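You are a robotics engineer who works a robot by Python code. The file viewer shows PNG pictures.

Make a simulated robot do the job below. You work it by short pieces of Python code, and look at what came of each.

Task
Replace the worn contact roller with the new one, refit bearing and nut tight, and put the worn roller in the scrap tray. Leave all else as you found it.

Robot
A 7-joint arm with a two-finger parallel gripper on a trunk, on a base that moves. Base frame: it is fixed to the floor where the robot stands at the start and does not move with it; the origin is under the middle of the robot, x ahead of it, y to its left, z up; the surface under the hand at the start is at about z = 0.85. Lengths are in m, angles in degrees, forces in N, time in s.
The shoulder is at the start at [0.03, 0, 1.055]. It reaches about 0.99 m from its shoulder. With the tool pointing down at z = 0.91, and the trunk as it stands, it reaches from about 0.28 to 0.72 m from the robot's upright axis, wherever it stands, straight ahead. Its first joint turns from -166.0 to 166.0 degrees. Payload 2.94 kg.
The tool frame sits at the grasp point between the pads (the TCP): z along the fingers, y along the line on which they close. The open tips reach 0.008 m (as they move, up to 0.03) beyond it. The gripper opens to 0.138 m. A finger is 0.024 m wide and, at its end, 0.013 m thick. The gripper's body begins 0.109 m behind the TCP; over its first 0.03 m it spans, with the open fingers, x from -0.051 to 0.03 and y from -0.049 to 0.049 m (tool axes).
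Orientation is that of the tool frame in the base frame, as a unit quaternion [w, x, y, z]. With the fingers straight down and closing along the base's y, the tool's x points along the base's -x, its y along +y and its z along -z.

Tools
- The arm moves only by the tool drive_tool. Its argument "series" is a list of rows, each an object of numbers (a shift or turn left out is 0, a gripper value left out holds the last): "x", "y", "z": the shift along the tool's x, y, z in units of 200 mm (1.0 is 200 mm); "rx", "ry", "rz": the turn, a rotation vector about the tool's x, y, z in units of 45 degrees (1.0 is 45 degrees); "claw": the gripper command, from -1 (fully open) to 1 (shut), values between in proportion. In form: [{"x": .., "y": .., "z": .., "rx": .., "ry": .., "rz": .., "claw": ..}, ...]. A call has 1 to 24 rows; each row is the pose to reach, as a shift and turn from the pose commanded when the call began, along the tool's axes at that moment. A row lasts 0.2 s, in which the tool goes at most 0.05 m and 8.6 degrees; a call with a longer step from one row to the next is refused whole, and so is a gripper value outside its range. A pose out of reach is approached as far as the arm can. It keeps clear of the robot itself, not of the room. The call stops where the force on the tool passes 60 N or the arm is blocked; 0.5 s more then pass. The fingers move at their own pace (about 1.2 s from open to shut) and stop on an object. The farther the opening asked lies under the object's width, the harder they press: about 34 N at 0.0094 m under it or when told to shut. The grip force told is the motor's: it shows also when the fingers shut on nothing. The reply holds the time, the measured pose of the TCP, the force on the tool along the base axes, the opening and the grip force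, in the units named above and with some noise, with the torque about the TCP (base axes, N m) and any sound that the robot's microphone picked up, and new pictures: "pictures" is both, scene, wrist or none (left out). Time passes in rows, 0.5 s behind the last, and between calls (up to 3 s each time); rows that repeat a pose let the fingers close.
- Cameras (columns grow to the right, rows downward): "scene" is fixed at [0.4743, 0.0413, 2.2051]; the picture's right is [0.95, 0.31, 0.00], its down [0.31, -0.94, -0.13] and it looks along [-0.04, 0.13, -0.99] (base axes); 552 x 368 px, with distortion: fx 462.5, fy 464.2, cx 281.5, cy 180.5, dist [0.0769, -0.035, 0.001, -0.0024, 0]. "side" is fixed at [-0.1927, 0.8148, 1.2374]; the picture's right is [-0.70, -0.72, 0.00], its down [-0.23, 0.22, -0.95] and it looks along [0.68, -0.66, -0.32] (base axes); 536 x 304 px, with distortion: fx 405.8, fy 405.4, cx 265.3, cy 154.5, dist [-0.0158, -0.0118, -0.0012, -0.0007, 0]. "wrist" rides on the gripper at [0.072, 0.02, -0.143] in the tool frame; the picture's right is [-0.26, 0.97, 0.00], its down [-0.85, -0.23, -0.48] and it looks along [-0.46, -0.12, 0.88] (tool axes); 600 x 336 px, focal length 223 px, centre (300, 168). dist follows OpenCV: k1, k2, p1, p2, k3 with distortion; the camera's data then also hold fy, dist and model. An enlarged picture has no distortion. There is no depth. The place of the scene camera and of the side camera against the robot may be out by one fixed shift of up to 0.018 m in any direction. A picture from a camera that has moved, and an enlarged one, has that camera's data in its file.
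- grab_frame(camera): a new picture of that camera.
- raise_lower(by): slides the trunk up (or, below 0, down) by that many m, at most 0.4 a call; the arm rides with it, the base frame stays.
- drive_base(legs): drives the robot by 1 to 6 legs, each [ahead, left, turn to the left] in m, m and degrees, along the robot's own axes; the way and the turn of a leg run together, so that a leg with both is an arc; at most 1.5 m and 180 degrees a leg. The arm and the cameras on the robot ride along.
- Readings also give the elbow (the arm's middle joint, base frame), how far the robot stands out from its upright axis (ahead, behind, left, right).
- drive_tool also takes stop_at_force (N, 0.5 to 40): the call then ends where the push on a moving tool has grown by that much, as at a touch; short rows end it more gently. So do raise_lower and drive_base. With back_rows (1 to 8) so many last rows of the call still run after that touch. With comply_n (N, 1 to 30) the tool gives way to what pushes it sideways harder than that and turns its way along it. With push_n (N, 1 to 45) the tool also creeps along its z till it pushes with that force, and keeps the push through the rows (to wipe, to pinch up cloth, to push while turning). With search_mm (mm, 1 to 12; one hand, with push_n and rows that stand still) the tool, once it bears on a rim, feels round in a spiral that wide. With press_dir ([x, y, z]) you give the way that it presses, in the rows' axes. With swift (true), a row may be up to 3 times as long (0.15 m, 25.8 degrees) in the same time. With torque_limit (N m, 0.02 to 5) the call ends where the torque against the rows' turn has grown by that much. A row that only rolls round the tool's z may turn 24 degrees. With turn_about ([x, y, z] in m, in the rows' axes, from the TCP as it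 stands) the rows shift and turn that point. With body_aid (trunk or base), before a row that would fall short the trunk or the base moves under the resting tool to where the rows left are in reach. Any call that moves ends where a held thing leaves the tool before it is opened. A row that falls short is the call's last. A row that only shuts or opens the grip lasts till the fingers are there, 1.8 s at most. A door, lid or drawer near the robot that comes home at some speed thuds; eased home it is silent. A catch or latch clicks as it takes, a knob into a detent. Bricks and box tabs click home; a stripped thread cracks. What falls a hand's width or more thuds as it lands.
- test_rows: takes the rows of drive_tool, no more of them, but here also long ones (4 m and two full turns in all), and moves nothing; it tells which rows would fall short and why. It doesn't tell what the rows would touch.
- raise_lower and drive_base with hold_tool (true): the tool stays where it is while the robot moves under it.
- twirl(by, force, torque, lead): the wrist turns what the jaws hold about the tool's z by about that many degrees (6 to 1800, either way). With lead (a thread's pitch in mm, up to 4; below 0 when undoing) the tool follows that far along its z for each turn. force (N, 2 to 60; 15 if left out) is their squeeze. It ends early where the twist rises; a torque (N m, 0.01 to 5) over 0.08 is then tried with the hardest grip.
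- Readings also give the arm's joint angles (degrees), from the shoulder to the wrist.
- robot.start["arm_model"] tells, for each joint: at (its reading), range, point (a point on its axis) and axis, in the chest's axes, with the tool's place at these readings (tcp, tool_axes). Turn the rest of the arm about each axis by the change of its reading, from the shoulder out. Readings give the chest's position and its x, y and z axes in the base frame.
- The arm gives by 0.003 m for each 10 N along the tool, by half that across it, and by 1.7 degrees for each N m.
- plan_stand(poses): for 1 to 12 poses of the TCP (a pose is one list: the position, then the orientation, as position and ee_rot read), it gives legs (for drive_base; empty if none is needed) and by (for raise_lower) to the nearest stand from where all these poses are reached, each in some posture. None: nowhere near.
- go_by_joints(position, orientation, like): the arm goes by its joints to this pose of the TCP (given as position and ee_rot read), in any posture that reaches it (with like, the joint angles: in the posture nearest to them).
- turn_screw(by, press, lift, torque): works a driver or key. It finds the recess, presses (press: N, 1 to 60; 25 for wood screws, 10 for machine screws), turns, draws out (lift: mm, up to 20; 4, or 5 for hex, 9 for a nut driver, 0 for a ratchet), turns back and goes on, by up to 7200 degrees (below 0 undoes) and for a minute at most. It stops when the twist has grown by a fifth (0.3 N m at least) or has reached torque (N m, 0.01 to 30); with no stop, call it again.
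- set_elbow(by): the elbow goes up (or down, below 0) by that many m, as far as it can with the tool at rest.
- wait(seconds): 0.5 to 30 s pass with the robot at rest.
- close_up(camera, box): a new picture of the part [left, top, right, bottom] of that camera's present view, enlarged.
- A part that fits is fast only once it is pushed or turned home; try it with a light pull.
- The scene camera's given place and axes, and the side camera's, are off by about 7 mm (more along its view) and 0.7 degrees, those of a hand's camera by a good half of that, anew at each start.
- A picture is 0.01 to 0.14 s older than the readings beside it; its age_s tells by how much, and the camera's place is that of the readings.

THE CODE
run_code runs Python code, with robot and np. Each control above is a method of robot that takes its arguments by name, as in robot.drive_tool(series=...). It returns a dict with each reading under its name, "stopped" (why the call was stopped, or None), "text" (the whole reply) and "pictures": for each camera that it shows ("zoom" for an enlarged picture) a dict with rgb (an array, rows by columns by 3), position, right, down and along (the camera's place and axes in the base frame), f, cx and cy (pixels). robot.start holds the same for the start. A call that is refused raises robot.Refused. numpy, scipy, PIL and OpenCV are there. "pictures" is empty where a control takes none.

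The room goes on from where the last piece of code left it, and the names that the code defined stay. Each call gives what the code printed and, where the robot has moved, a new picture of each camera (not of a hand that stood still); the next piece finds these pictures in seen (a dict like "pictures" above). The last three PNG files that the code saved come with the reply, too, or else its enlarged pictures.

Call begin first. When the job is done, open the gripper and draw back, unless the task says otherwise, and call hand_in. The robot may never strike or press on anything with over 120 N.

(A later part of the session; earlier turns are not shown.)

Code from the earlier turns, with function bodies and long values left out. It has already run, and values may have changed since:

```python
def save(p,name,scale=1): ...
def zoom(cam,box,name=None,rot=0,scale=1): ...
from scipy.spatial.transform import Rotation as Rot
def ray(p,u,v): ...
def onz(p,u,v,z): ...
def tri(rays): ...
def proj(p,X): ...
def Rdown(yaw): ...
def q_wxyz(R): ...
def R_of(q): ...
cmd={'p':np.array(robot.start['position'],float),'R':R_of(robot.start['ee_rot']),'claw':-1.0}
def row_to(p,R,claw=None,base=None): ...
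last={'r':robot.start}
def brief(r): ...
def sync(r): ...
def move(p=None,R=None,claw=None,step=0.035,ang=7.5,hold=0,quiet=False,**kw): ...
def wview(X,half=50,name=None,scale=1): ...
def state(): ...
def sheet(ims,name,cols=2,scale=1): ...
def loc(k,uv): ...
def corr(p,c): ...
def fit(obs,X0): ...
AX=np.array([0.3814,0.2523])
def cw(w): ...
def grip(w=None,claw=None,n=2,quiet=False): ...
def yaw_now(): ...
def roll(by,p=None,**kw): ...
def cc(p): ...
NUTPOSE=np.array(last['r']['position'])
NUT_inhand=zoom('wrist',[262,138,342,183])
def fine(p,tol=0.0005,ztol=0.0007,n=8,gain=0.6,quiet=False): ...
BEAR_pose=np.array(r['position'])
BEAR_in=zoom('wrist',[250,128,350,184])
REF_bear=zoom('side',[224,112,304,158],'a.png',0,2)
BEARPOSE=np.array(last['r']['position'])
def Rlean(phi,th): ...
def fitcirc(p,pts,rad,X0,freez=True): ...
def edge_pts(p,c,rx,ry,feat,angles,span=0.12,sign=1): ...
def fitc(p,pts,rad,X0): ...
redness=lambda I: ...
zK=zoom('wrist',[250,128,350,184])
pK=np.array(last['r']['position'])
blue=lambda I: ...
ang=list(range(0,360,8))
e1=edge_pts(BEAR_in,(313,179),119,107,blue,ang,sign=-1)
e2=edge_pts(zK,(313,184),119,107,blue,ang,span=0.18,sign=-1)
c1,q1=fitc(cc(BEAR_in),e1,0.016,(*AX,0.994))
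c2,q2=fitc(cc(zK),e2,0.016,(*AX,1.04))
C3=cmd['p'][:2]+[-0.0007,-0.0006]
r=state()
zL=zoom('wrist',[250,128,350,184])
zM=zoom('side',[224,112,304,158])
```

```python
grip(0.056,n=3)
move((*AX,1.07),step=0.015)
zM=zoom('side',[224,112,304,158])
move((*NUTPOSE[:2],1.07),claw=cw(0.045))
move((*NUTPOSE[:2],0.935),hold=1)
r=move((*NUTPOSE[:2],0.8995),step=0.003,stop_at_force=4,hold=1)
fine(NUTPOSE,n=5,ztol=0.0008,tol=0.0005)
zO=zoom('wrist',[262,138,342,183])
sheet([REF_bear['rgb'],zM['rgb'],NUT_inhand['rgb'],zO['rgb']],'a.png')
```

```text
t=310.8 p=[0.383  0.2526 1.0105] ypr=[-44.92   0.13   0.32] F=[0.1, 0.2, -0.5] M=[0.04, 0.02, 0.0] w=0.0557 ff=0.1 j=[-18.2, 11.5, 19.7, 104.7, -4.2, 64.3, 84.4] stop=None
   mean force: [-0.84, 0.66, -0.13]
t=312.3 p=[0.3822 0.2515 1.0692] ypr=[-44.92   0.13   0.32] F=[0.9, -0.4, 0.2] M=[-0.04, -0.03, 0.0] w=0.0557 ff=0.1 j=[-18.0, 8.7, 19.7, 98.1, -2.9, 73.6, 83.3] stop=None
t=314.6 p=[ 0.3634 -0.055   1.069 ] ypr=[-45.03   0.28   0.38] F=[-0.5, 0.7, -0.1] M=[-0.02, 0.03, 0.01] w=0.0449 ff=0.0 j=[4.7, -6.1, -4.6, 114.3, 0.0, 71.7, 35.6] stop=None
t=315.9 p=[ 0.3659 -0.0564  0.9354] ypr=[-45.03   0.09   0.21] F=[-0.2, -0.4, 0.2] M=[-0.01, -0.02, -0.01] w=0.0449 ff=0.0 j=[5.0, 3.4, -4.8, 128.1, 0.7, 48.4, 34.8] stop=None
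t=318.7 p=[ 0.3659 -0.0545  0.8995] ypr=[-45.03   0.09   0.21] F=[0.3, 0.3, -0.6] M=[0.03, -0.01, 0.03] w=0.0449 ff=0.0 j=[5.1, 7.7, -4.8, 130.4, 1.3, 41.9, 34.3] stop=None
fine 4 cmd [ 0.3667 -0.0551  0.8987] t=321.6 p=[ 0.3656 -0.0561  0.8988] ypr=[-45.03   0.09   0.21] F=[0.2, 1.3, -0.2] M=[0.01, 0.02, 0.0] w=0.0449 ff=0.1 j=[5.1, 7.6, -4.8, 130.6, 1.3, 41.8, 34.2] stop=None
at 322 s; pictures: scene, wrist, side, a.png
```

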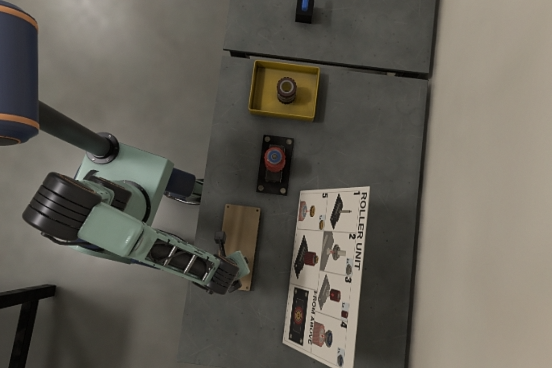

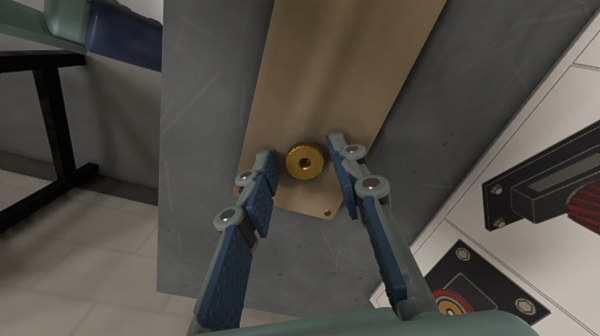

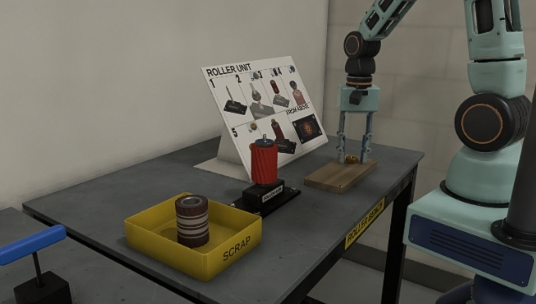

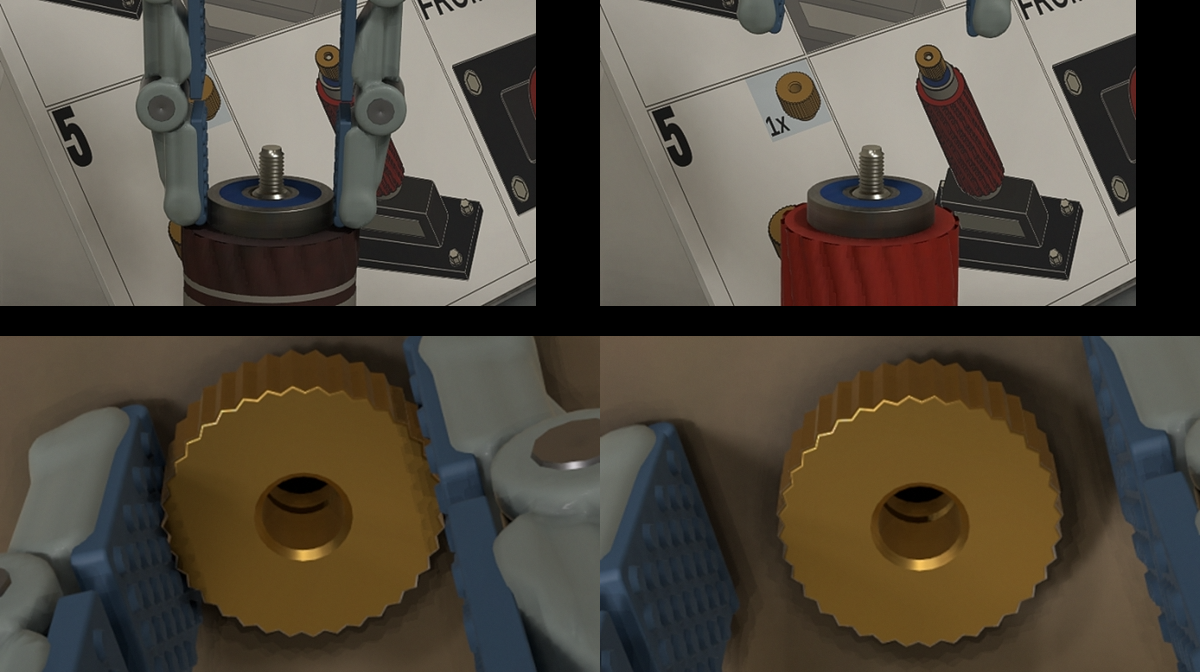

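```python
r=move(cmd['p']+[0.001,0.0003,0.0005],hold=2)
zO=zoom('wrist',[262,138,342,183])
r=grip(0.018,n=5)
zP=zoom('wrist',[262,138,342,183])
move(cmd['p']+[0,0,0.03],step=0.006)
move((*NUTPOSE[:2],1.07))
move((*AX,1.07),hold=1)
move((*AX,1.043),step=0.003,hold=2)
zQ=zoom('wrist',[262,138,342,183])
sheet([NUT_inhand['rgb'],zO['rgb'],zP['rgb'],zQ['rgb']],'a.png'); zoom('side',[224,112,304,158],'b.png',0,2);
```

```text
t=322.3 p=[ 0.3672 -0.0553  0.8989] ypr=[-45.03   0.09   0.21] F=[0.3, -0.1, -0.5] M=[-0.01, -0.01, 0.01] w=0.0449 ff=0.0 j=[4.9, 7.6, -4.7, 130.5, 1.3, 41.9, 34.4] stop=None
   mean force: [0.55, 0.52, -0.12]
t=323.9 p=[ 0.3676 -0.0556  0.9002] ypr=[-45.03   0.09   0.21] F=[0.6, -0.3, 0.1] M=[0.01, -0.03, -0.01] w=0.0293 ff=33.1 j=[4.9, 7.5, -4.7, 130.4, 1.3, 42.0, 34.4] stop=None
   mean force: [-0.15, 0.12, -0.02]
t=325.4 p=[ 0.3651 -0.0549  0.9293] ypr=[-45.03   0.09   0.21] F=[-0.4, 0.2, -0.4] M=[0.04, -0.01, -0.02] w=0.0293 ff=33.8 j=[4.8, 4.0, -4.8, 128.6, 0.7, 47.4, 34.9] stop=None
t=326.9 p=[ 0.3682 -0.055   1.0708] ypr=[-45.03   0.09   0.21] F=[0.0, 0.5, -1.2] M=[-0.01, -0.01, 0.01] w=0.0293 ff=33.8 j=[4.6, -5.7, -4.5, 113.4, -0.2, 72.2, 36.0] stop=None
t=329.2 p=[0.3807 0.2517 1.0723] ypr=[-45.03   0.13   0.32] F=[0.7, 1.4, -0.9] M=[0.03, 0.01, 0.01] w=0.0293 ff=33.9 j=[-17.7, 8.7, 19.9, 97.8, -2.9, 73.8, 83.2] stop=None
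t=331.6 p=[0.3817 0.251  1.0429] ypr=[-45.03   0.09   0.21] F=[0.5, -0.5, 0.0] M=[0.0, 0.05, 0.0] w=0.0293 ff=33.5 j=[-17.9, 9.7, 19.7, 101.3, -3.4, 69.3, 83.6] stop=None
   mean force: [0.11, -0.01, -1.32]
at 332 s; pictures: scene, wrist, side, a.png, b.png
```

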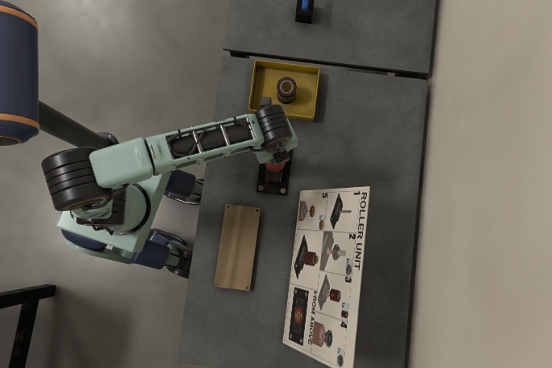

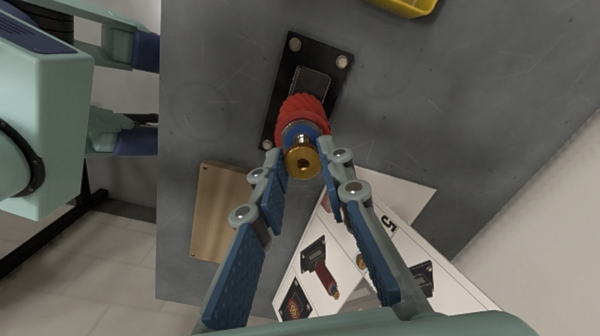

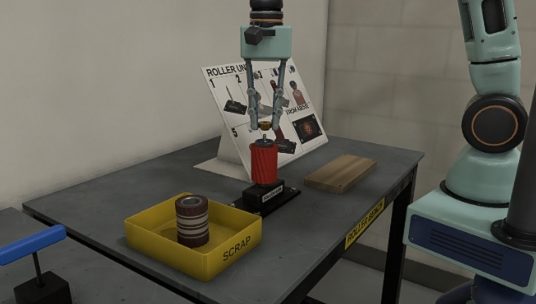

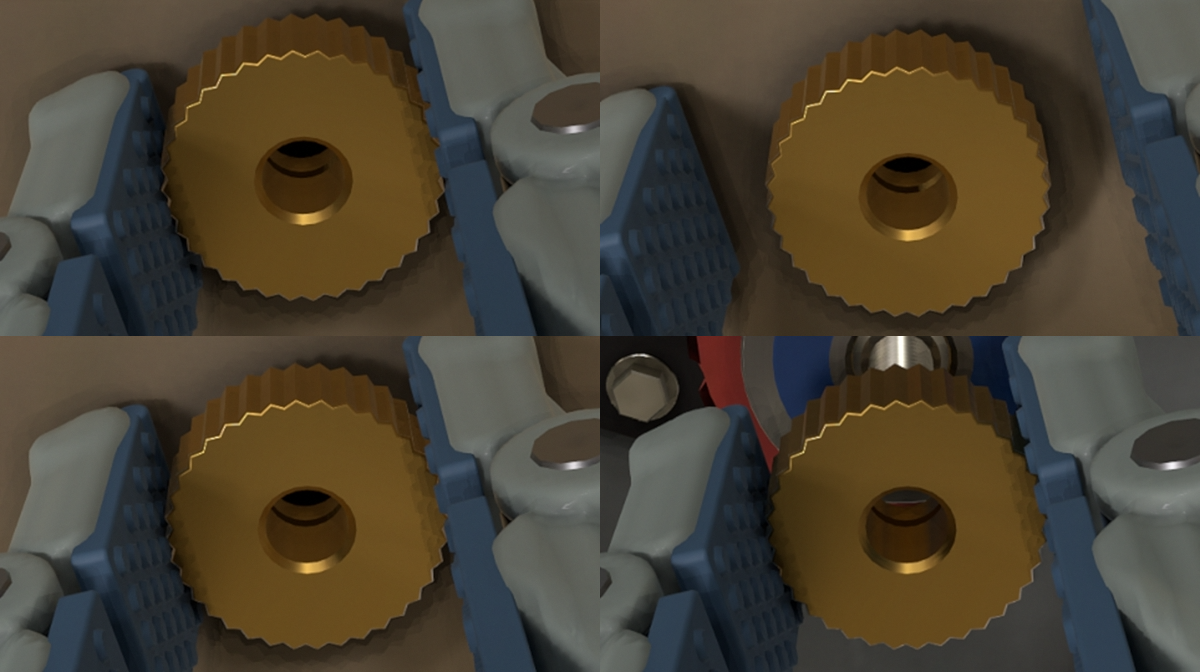

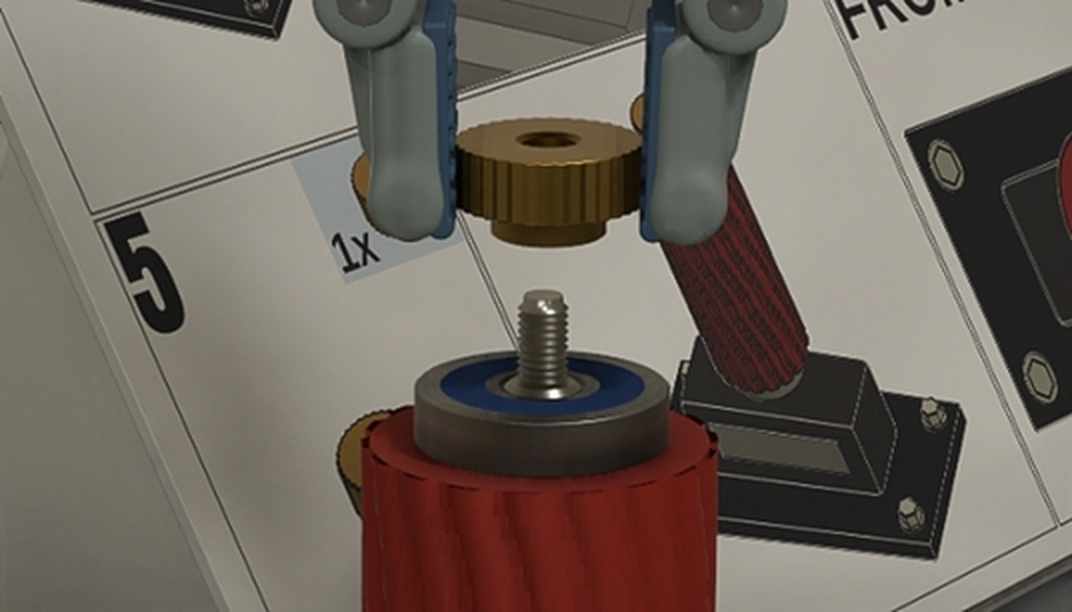

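```python
pQ=np.array(last['r']['position'])
Xn=onz(cc(zQ),307,194,pQ[2]-0.0113); print(Xn,Xn[:2]-pQ[:2])
print('stud by the bearing view',onz(cc(zL),629/2,479/2,1.0092))
off=Xn[:2]-pQ[:2]; T4=AX-off; print('target',T4)
fine((*T4,1.041),n=6,tol=0.0004,ztol=0.002)
zQ2=zoom('wrist',[262,128,342,183],'a.png',0,2); zoom('side',[224,112,304,158],'b.png',0,2);
```

```text
[0.38427266 0.24931958 1.0316    ] [ 0.00257266 -0.00168042]
stud by the bearing view [0.38178212 0.25151107 1.0092    ]
target [0.37882734 0.25398042]
fine 1 cmd [0.3797 0.2541 1.0419] t=332.2 p=[0.3789 0.2536 1.0426] ypr=[-45.03  -0.06   0.15] F=[-0.1, -0.8, -0.5] M=[0.03, -0.01, 0.0] w=0.0293 ff=33.8 j=[-18.2, 9.7, 19.9, 101.5, -3.5, 69.2, 84.0] stop=None
at 332 s; pictures: scene, wrist, side, a.png, b.png
```

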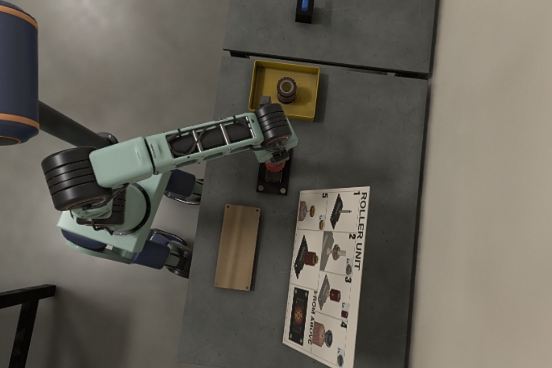

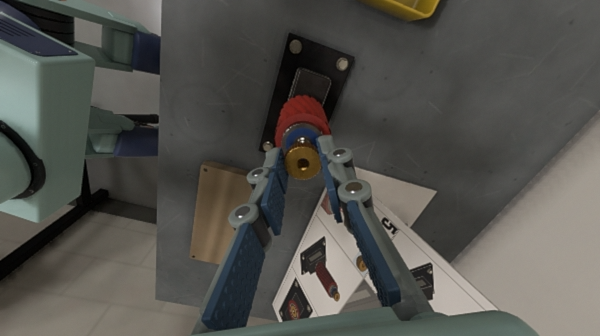

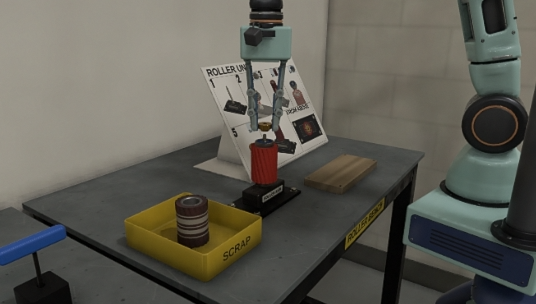

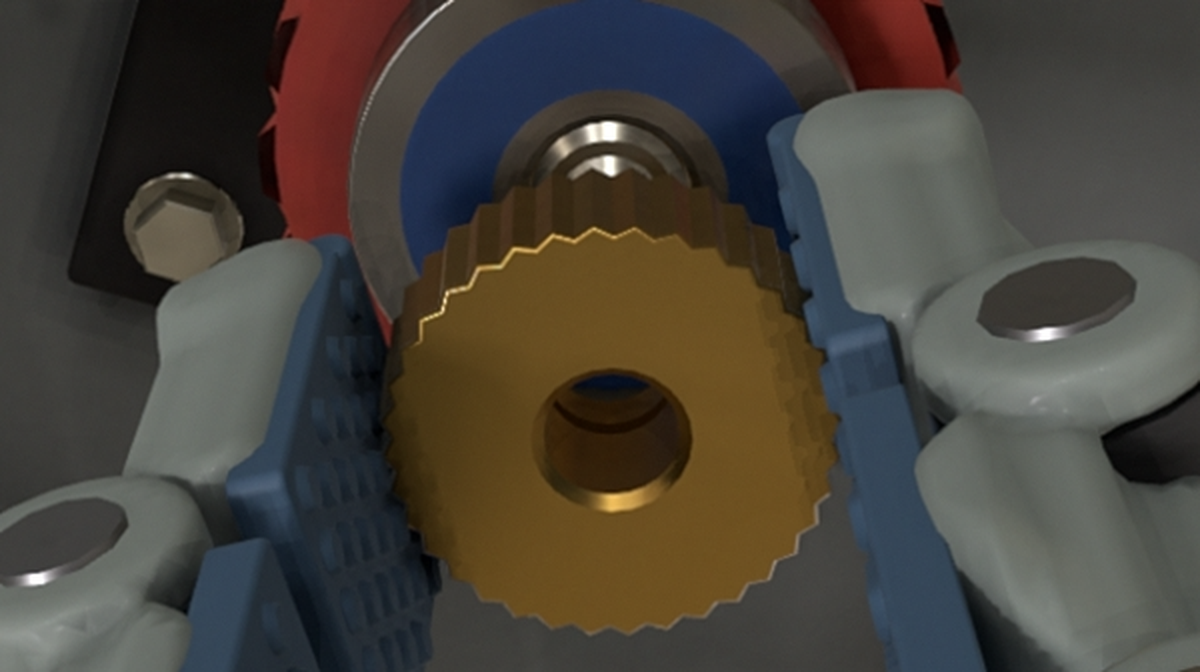

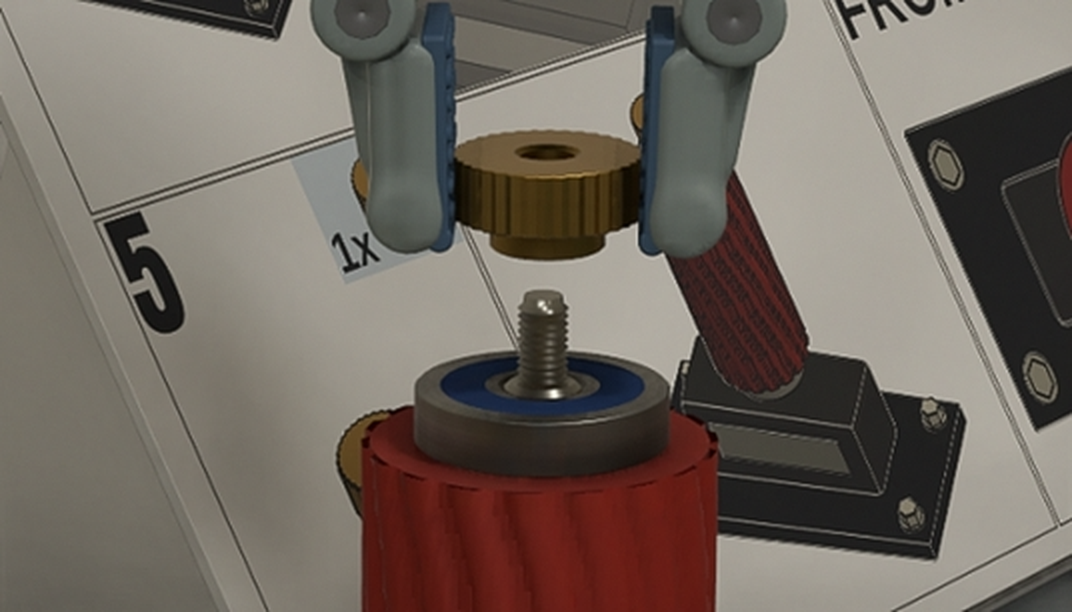

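```python
pQ=np.array(last['r']['position'])
print(onz(cc(zQ2),610/2,196/2,0.9937),onz(cc(zQ2),611.5/2,441/2,pQ[2]-0.0113))
C4=cmd['p'][:2]+[0.0004,0.0002]
r=move((*C4,1.020),step=0.001,stop_at_force=4)
r=state(); print(brief(r))
zoom('wrist',[262,128,342,183],'a.png',0,2); zoom('side',[224,112,304,158],'b.png',0,2);
```

```text
[0.38166757 0.2528564  0.9937    ] [0.38199726 0.25179891 1.0313    ]
t=336.7 p=[0.3791 0.2547 1.0259] ypr=[-45.03   0.09   0.21] F=[-0.3, -0.4, -0.2] M=[0.0, -0.03, -0.04] w=0.0293 ff=33.8 j=[-18.4, 10.5, 19.8, 103.3, -3.7, 66.6, 84.4] stop=stopped in row 20: the force on the tool changed by as much as was asked; the commanded pose now lies on the row's line, as far along as the tool got
t=337.2 p=[0.3792 0.2547 1.0259] ypr=[-45.03   0.09   0.21] F=[-2.4, -0.6, 0.0] M=[0.01, 0.01, 0.01] w=0.0293 ff=33.9 j=[-18.4, 10.6, 19.8, 103.3, -3.8, 66.6, 84.4] stop=None
   mean force: [-0.94, -0.45, 0.24]
at 337 s; pictures: scene, wrist, side, a.png, b.png
```

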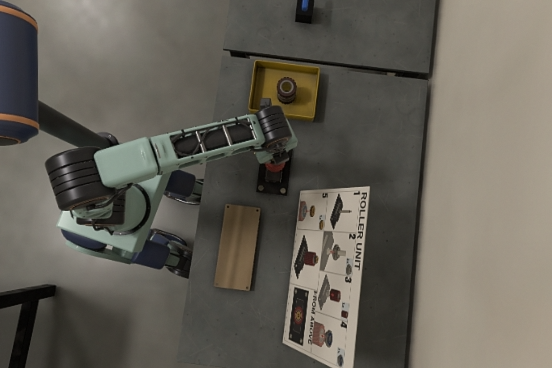

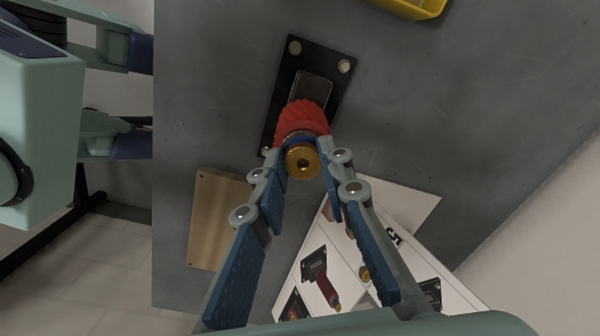

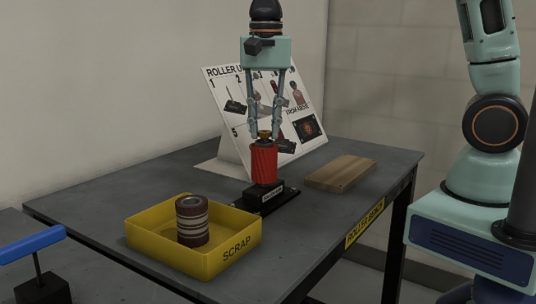

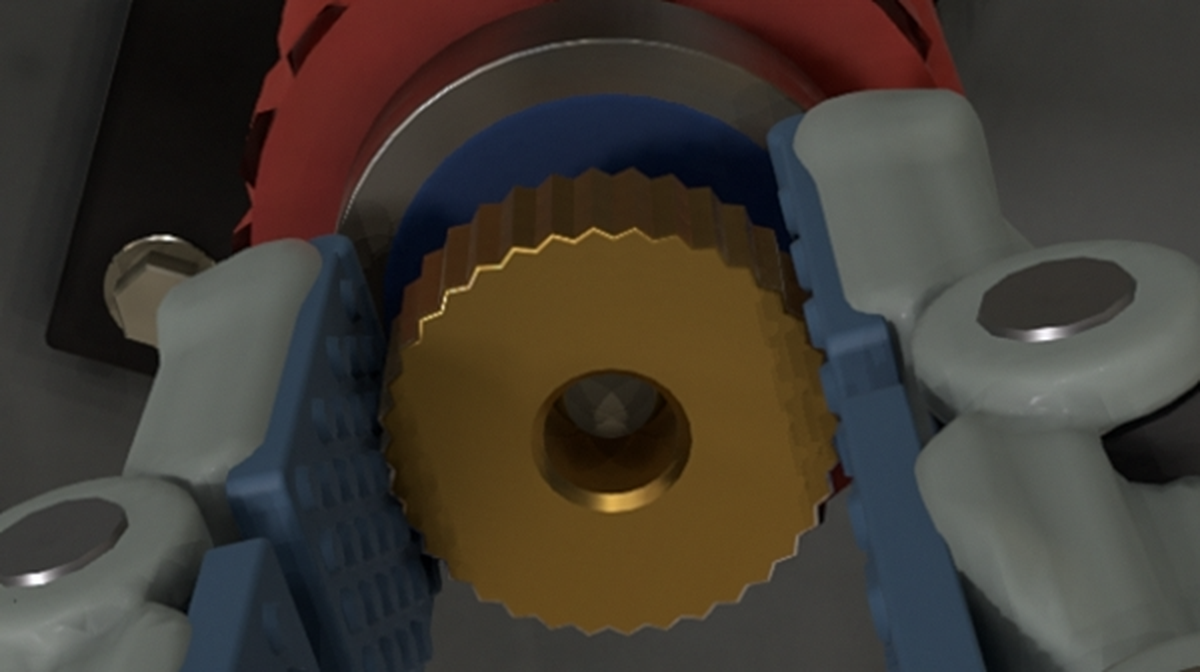

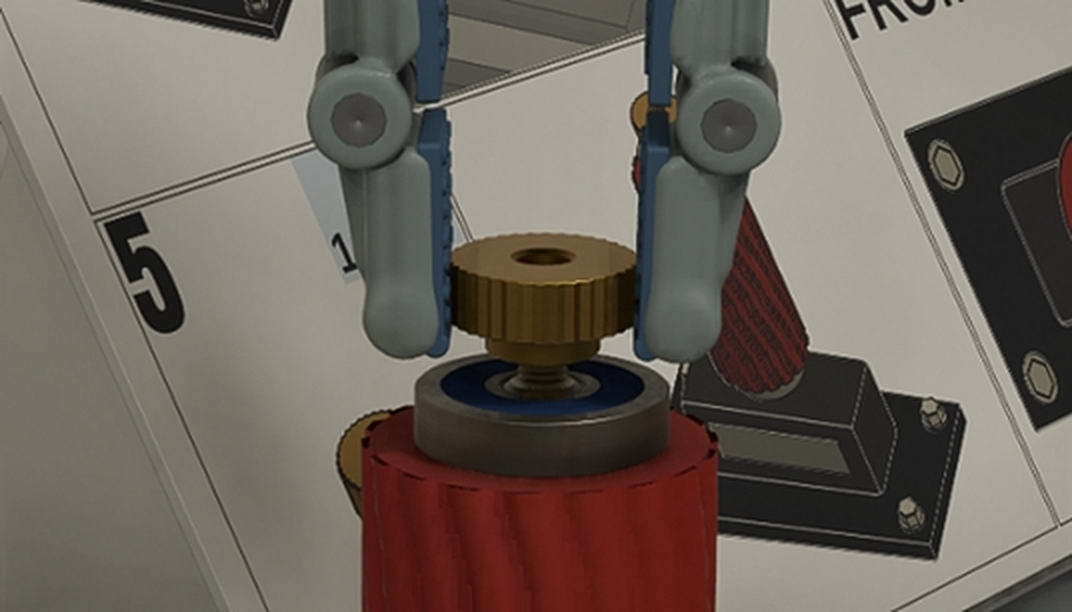

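```python
grip(0.044,n=3)
zR=zoom('side',[224,112,304,158])
move((*AX,1.026),Rdown(-45),hold=1)
roll(180,hold=2)
fine((*AX,1.0255),n=4,tol=0.0006,ztol=0.001)
zS=zoom('side',[224,112,304,158]); zT=zoom('wrist',[262,138,342,183])
r=grip(0.024,n=4)
zU=zoom('wrist',[262,138,342,183])
sheet([zR['rgb'],zS['rgb'],zT['rgb'],zU['rgb']],'a.png')
```

```text
t=338.2 p=[0.3811 0.254  1.0252] ypr=[-45.03   0.09   0.21] F=[0.4, 0.0, -0.6] M=[-0.03, -0.04, 0.02] w=0.044 ff=0.1 j=[-18.4, 10.7, 19.8, 103.1, -3.8, 66.6, 84.4] stop=None
   mean force: [-0.81, 0.11, 0.1]
t=338.8 p=[0.3843 0.2514 1.0248] ypr=[-45.03   0.09   0.21] F=[-0.8, 0.1, 0.0] M=[-0.01, 0.0, 0.03] w=0.044 ff=0.1 j=[-18.0, 10.8, 19.6, 103.1, -3.7, 66.7, 83.7] stop=None
t=344.2 p=[0.3811 0.2512 1.0259] ypr=[ 1.3523e+02 -2.6000e-01 -2.0000e-02] F=[0.0, 0.4, -0.2] M=[-0.01, 0.0, 0.0] w=0.044 ff=0.1 j=[-1.3, 12.6, 39.2, 103.1, -8.4, 67.3, -92.0] stop=None
   mean force: [0.14, -0.16, -0.33]
fine 1 cmd [0.3816 0.253  1.0258] t=344.7 p=[0.3817 0.2524 1.0252] ypr=[ 1.3497e+02 -1.5000e-01 -6.0000e-02] F=[0.2, 0.7, -0.1] M=[0.0, 0.01, 0.0] w=0.044 ff=0.0 j=[-1.5, 12.7, 39.2, 103.1, -8.5, 67.2, -91.6] stop=None
t=346.1 p=[0.3816 0.2524 1.0252] ypr=[ 1.3497e+02 -1.5000e-01 -6.0000e-02] F=[-0.1, -0.5, 0.3] M=[-0.02, 0.0, -0.03] w=0.0291 ff=14.9 j=[-1.5, 12.8, 39.2, 103.1, -8.5, 67.2, -91.6] stop=None
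   mean force: [0.07, -0.07, 0.19]
at 346 s; pictures: scene, wrist, side, a.png
```

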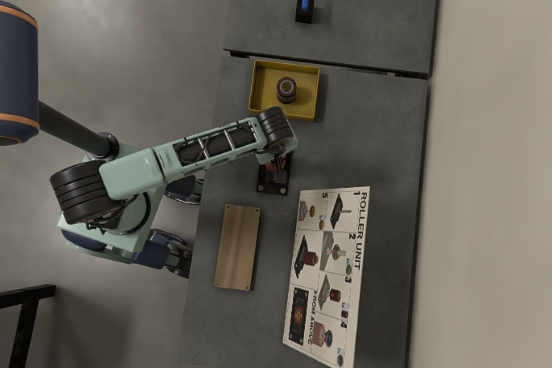

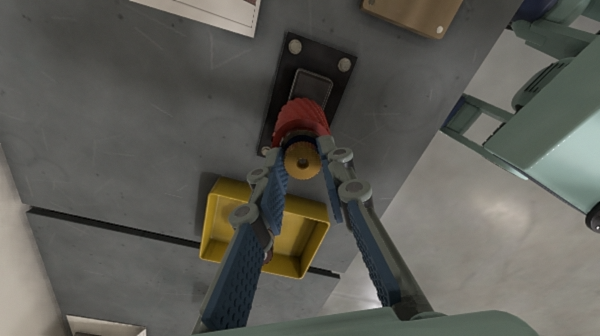

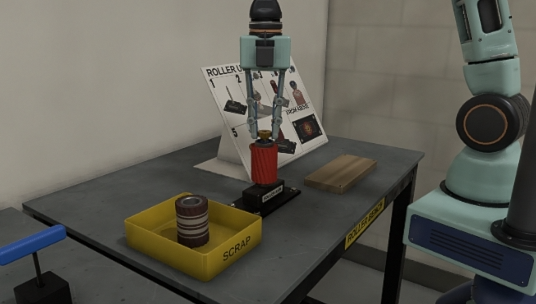

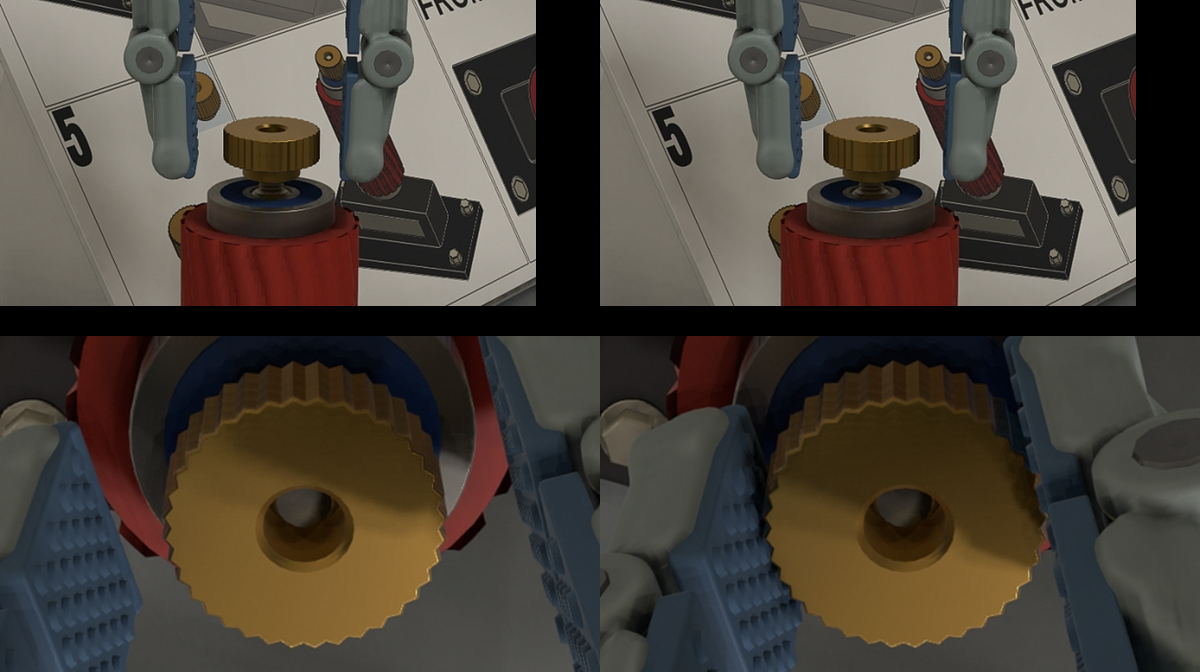

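```python
for k in range(4):
    rows=[dict(rz=(i+1)*7.5/45) for i in range(6)]
    r=robot.drive_tool(series=rows,push_n=3,torque_limit=0.15); sync(r); print(brief(r))
    if r['stopped']: break
print(r['text'])
zoom('side',[224,112,304,158],'a.png',0,2); zoom('wrist',[262,138,342,183],'b.png',0,2);
```

```text
t=347.7 p=[0.3813 0.2511 1.024 ] ypr=[89.84 -0.16  0.  ] F=[-2.3, -0.3, 2.8] M=[0.03, 0.0, 0.03] w=0.0291 ff=14.7 j=[-6.8, 11.8, 32.9, 103.3, -6.8, 66.8, -48.1] stop=None
t=349.3 p=[0.3799 0.2514 1.0251] ypr=[45.18 -0.15  0.06] F=[-3.3, -0.6, 2.6] M=[0.0, 0.01, 0.05] w=0.0291 ff=14.9 j=[-11.8, 11.2, 27.2, 103.4, -5.5, 66.7, -4.3] stop=None
t=351.0 p=[0.3804 0.2526 1.0248] ypr=[0.   0.34 0.11] F=[-4.5, 0.9, 1.4] M=[-0.02, 0.12, 0.06] w=0.0291 ff=14.6 j=[-16.3, 11.1, 21.9, 103.1, -4.2, 66.8, 39.6] stop=None
t=352.6 p=[0.3799 0.2536 1.0237] ypr=[-45.03   0.24   0.27] F=[-2.6, 2.4, 3.6] M=[-0.01, 0.06, 0.02] w=0.0291 ff=14.7 j=[-20.6, 10.6, 16.9, 103.4, -2.9, 66.3, 83.6] stop=None
time_s: 352.6
position: [0.3799, 0.2536, 1.0237]
ee_rot: [-0.001, 0.383, 0.924, 0.003]
wrist_force: [-2.6, 2.4, 3.6]
moment: [-0.01, 0.06, 0.02]
grip_width: 0.0291
finger_force: 14.7
joint angles: [-20.6, 10.6, 16.9, 103.4, -2.9, 66.3, 83.6]
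elbow: [0.12, 0.0446, 1.4043]
joints allow a turn about the tool's z of: [90.0, -310.0]
trunk travel left (down, up): [-0.276, 0.177]
robot x, y, heading: [-0.001, 0.0014, -0.2]
stands out: [0.435, 0.283, 0.34, 0.283]
chest position: [0.0001, 0.0005, 1.0568]
chest axes: [[1.0, 0.0, 0.0005], [0.0, 1.0, -0.0002], [-0.0005, 0.0002, 1.0]]
at 353 s; pictures: scene, wrist, side, a.png, b.png
```

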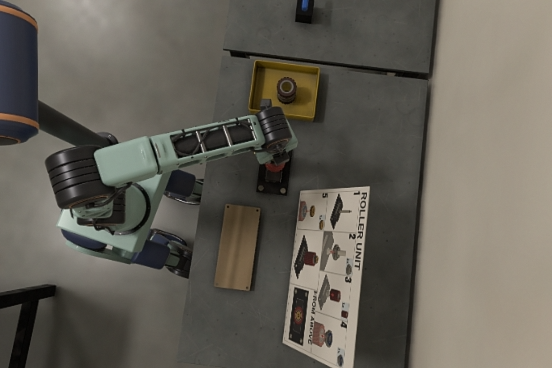

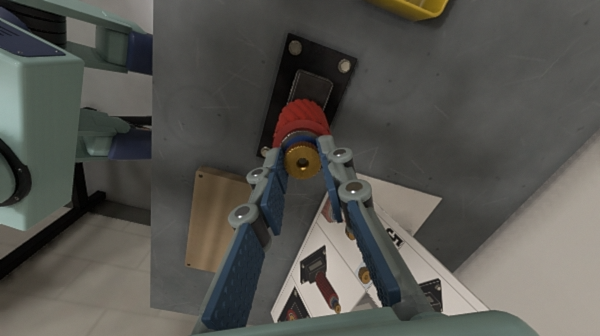

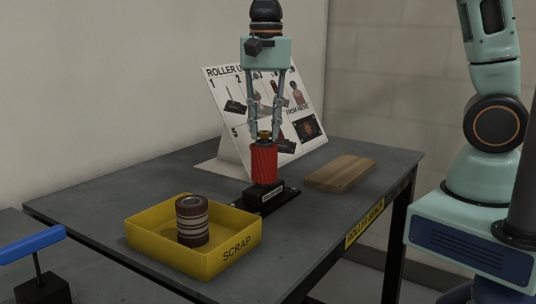

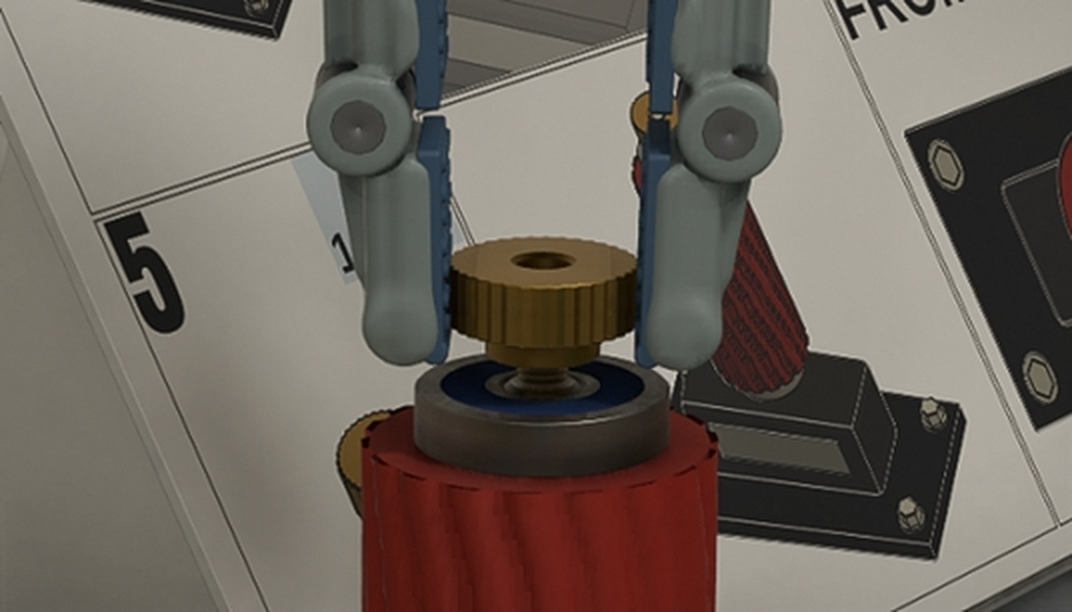

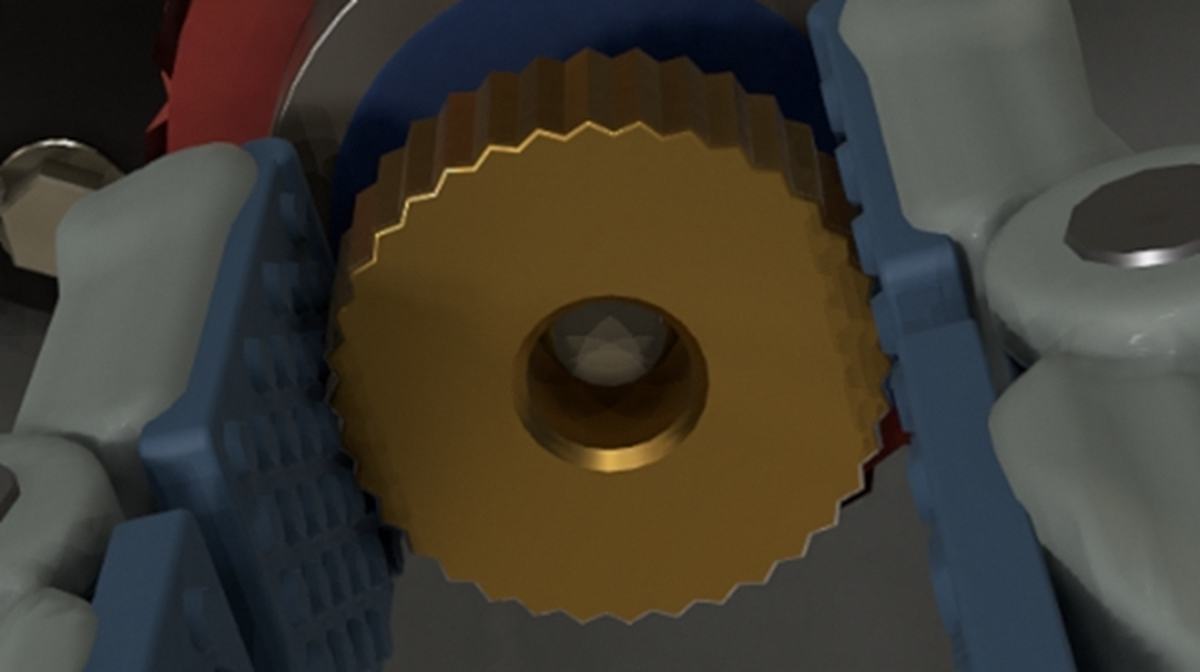

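```python
grip(0.042,n=3)
r=state(); sync(r)
fine((0.3810,0.2528,1.0240),n=4,tol=0.0006,ztol=0.001)
r=robot.twirl(by=1080,force=15,lead=1.25,torque=0.08); print(r['text']); sync(r)
zoom('side',[224,112,304,158],'a.png',0,2); zoom('wrist',[262,138,342,183],'b.png',0,2);
```

```text
t=353.9 p=[0.3798 0.2537 1.0237] ypr=[-45.28   0.3    0.12] F=[-0.1, 0.0, 0.1] M=[0.03, -0.02, 0.02] w=0.0425 ff=0.1 j=[-20.7, 10.5, 17.0, 103.5, -3.0, 66.3, 83.8] stop=None
   mean force: [-0.13, 0.15, 0.14]
fine 3 cmd [0.3773 0.2536 1.0261] t=356.9 p=[0.3807 0.2516 1.0249] ypr=[-4.503e+01  4.000e-02  1.100e-01] F=[0.4, -0.2, -0.2] M=[0.03, -0.05, 0.02] w=0.0425 ff=0.0 j=[-20.7, 10.3, 16.9, 103.4, -3.2, 66.6, 83.6] stop=None
time_s: 420.9
position: [0.3815, 0.2521, 1.0206]
ee_rot: [0.006, 0.388, 0.922, -0.002]
wrist_force: [-0.8, -0.3, -0.1]
mean force: [0.05, -0.13, -0.23]
moment: [0.0, 0.04, 0.01]
grip_width: 0.0442
finger_force: 0.0
joint angles: [-26.8, 10.4, 10.6, 103.9, -2.9, 65.7, 84.0]
elbow: [0.1133, 0.0489, 1.4035]
trunk travel left (down, up): [-0.276, 0.177]
robot x, y, heading: [-0.001, 0.0014, -0.2]
stands out: [0.435, 0.283, 0.342, 0.283]
chest position: [0.0005, 0.0004, 1.0568]
chest axes: [[1.0, 0.0, 0.0], [0.0, 1.0, 0.0], [0.0, 0.0, 1.0]]
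fingers rolled: 1080.0
strokes: 7
at 421 s; pictures: scene, wrist, side, a.png, b.png
```

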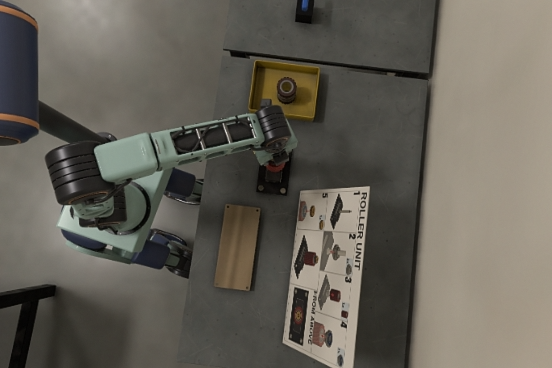

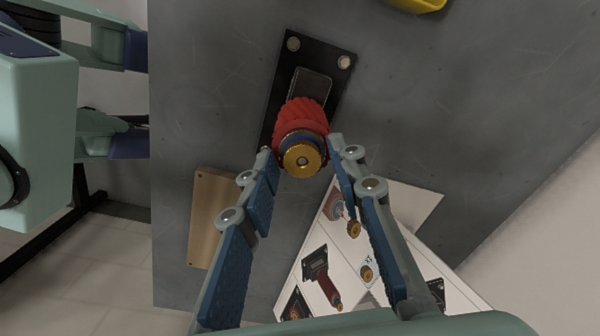

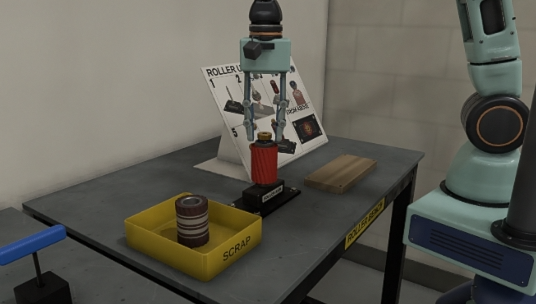

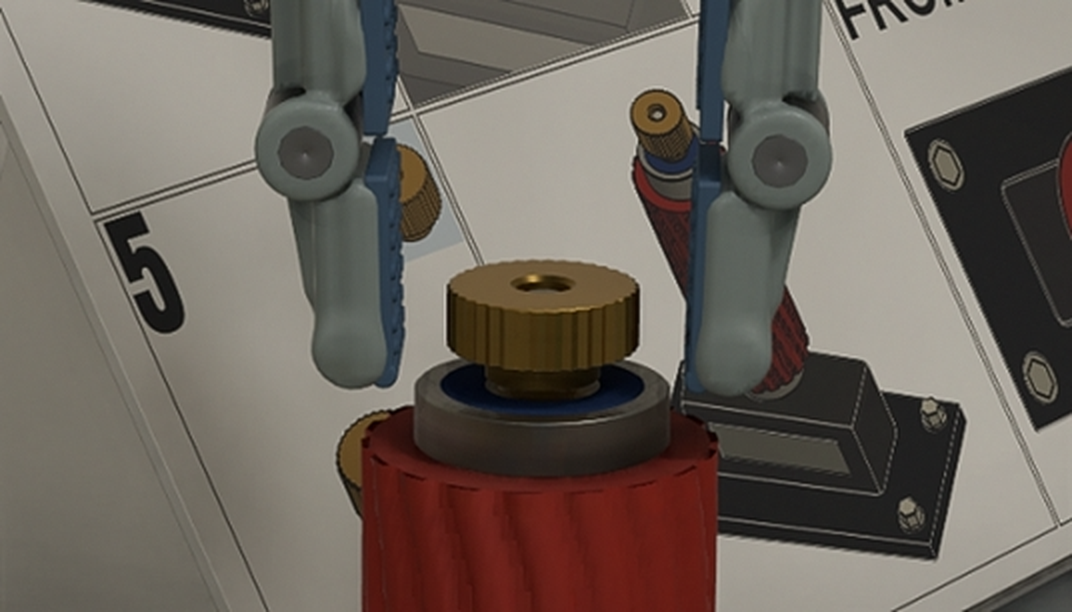

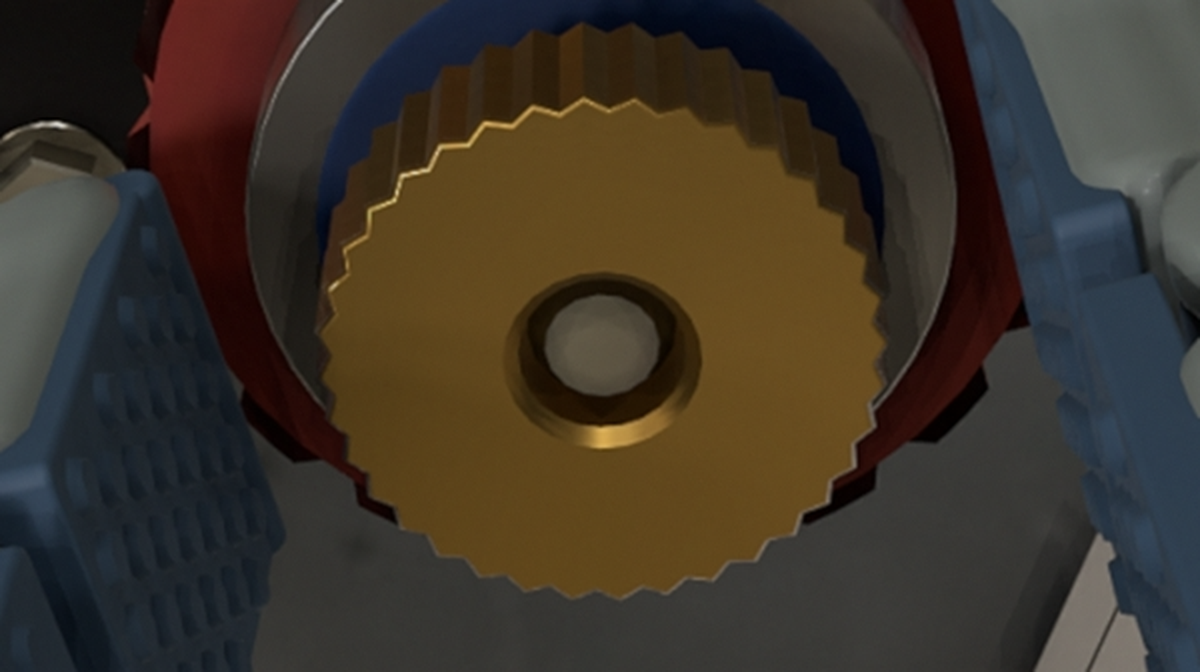

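```python
roll(195,p=(*AX,1.021),hold=2)
fine((*AX,1.021),n=4,tol=0.0006,ztol=0.0008)
r=grip(0.018,n=5)
tot=0; log=[]
while tot<240:
    st=15 if tot<120 else 6
    r=move(cmd['p']-[0,0,0.00125*st/360],Rot.from_euler('z',-st,degrees=True)*cmd['R'],ang=3,torque_limit=0.2,quiet=True)
    tot+=st; print(tot,round(yaw_now(),1),r['position'],r['wrist_force'],r['moment'],r['stopped'])
    if r['stopped'] or r['moment'][2]>0.2: break
zoom('side',[224,112,304,158],'a.png',0,2); zoom('wrist',[262,138,342,183],'b.png',0,2);
```

```text
t=426.8 p=[0.3816 0.251  1.0207] ypr=[ 1.494e+02 -2.500e-01 -5.000e-02] F=[-0.1, 0.4, -0.3] M=[-0.02, -0.01, 0.01] w=0.0442 ff=0.0 j=[-8.2, 11.9, 31.3, 103.6, -6.5, 66.4, -108.0] stop=None
   mean force: [-0.3, 0.1, 0.34]
fine 3 cmd [0.3825 0.2521 1.0208] t=428.8 p=[0.3818 0.2536 1.0198] ypr=[ 1.494e+02 -2.500e-01 -5.000e-02] F=[0.8, -0.4, 0.3] M=[0.02, -0.02, 0.02] w=0.0442 ff=0.1 j=[-8.2, 12.1, 31.2, 103.5, -6.6, 66.3, -107.9] stop=None
t=430.8 p=[0.3818 0.2536 1.0197] ypr=[ 1.494e+02 -2.500e-01 -5.000e-02] F=[1.1, 1.0, -0.1] M=[0.02, 0.03, 0.02] w=0.0294 ff=33.8 j=[-8.3, 12.1, 31.2, 103.5, -6.6, 66.3, -107.9] stop=None
   mean force: [-0.21, 0.1, -0.08]
15 134.4 [0.3817, 0.2534, 1.0196] [-2.2, -1.6, 0.7] [-0.01, -0.01, 0.06] None
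30 119.4 [0.3814, 0.2532, 1.0196] [0.1, -0.9, -0.1] [-0.01, 0.01, 0.04] None
45 104.4 [0.3807, 0.2516, 1.0198] [1.1, -2.6, 0.3] [0.01, -0.03, 0.05] None
60 89.4 [0.3804, 0.2516, 1.0198] [-1.6, -2.4, 0.1] [0.01, -0.05, 0.02] None
75 74.4 [0.3807, 0.2519, 1.0187] [-4.9, -0.6, -0.5] [-0.02, -0.08, -0.01] None
90 59.4 [0.3804, 0.2521, 1.0186] [-2.9, -1.8, 1.3] [-0.07, 0.2, 0.01] None
105 44.4 [0.3802, 0.2523, 1.0186] [-2.1, -2.5, -0.1] [-0.07, 0.17, 0.02] None
120 29.4 [0.3807, 0.2518, 1.0191] [-2.0, 1.4, 0.4] [-0.07, 0.06, 0.06] None
126 23.4 [0.3806, 0.2518, 1.0191] [-4.8, -0.2, -0.4] [-0.06, 0.18, 0.01] None
132 17.4 [0.3806, 0.2519, 1.0191] [-4.8, -1.0, -0.4] [-0.12, 0.17, 0.03] None
138 11.4 [0.3807, 0.2521, 1.0191] [-5.6, -1.6, 0.1] [-0.03, 0.07, 0.05] None
144 5.4 [0.3806, 0.2522, 1.0191] [-5.1, 1.3, -0.1] [-0.1, 0.14, 0.03] None
150 -0.6 [0.3806, 0.2523, 1.019] [-4.9, 0.2, 0.1] [-0.11, 0.17, 0.01] None
156 -6.6 [0.3798, 0.253, 1.0195] [-1.8, 0.1, -0.3] [-0.12, 0.17, 0.12] None
162 -12.6 [0.3799, 0.2531, 1.0195] [-4.7, -0.7, 0.4] [-0.01, 0.0, 0.16] None
168 -18.6 [0.38, 0.2532, 1.0195] [-5.0, 0.5, 0.2] [-0.04, 0.1, 0.21] None
at 448 s; pictures: scene, wrist, side, a.png, b.png
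```

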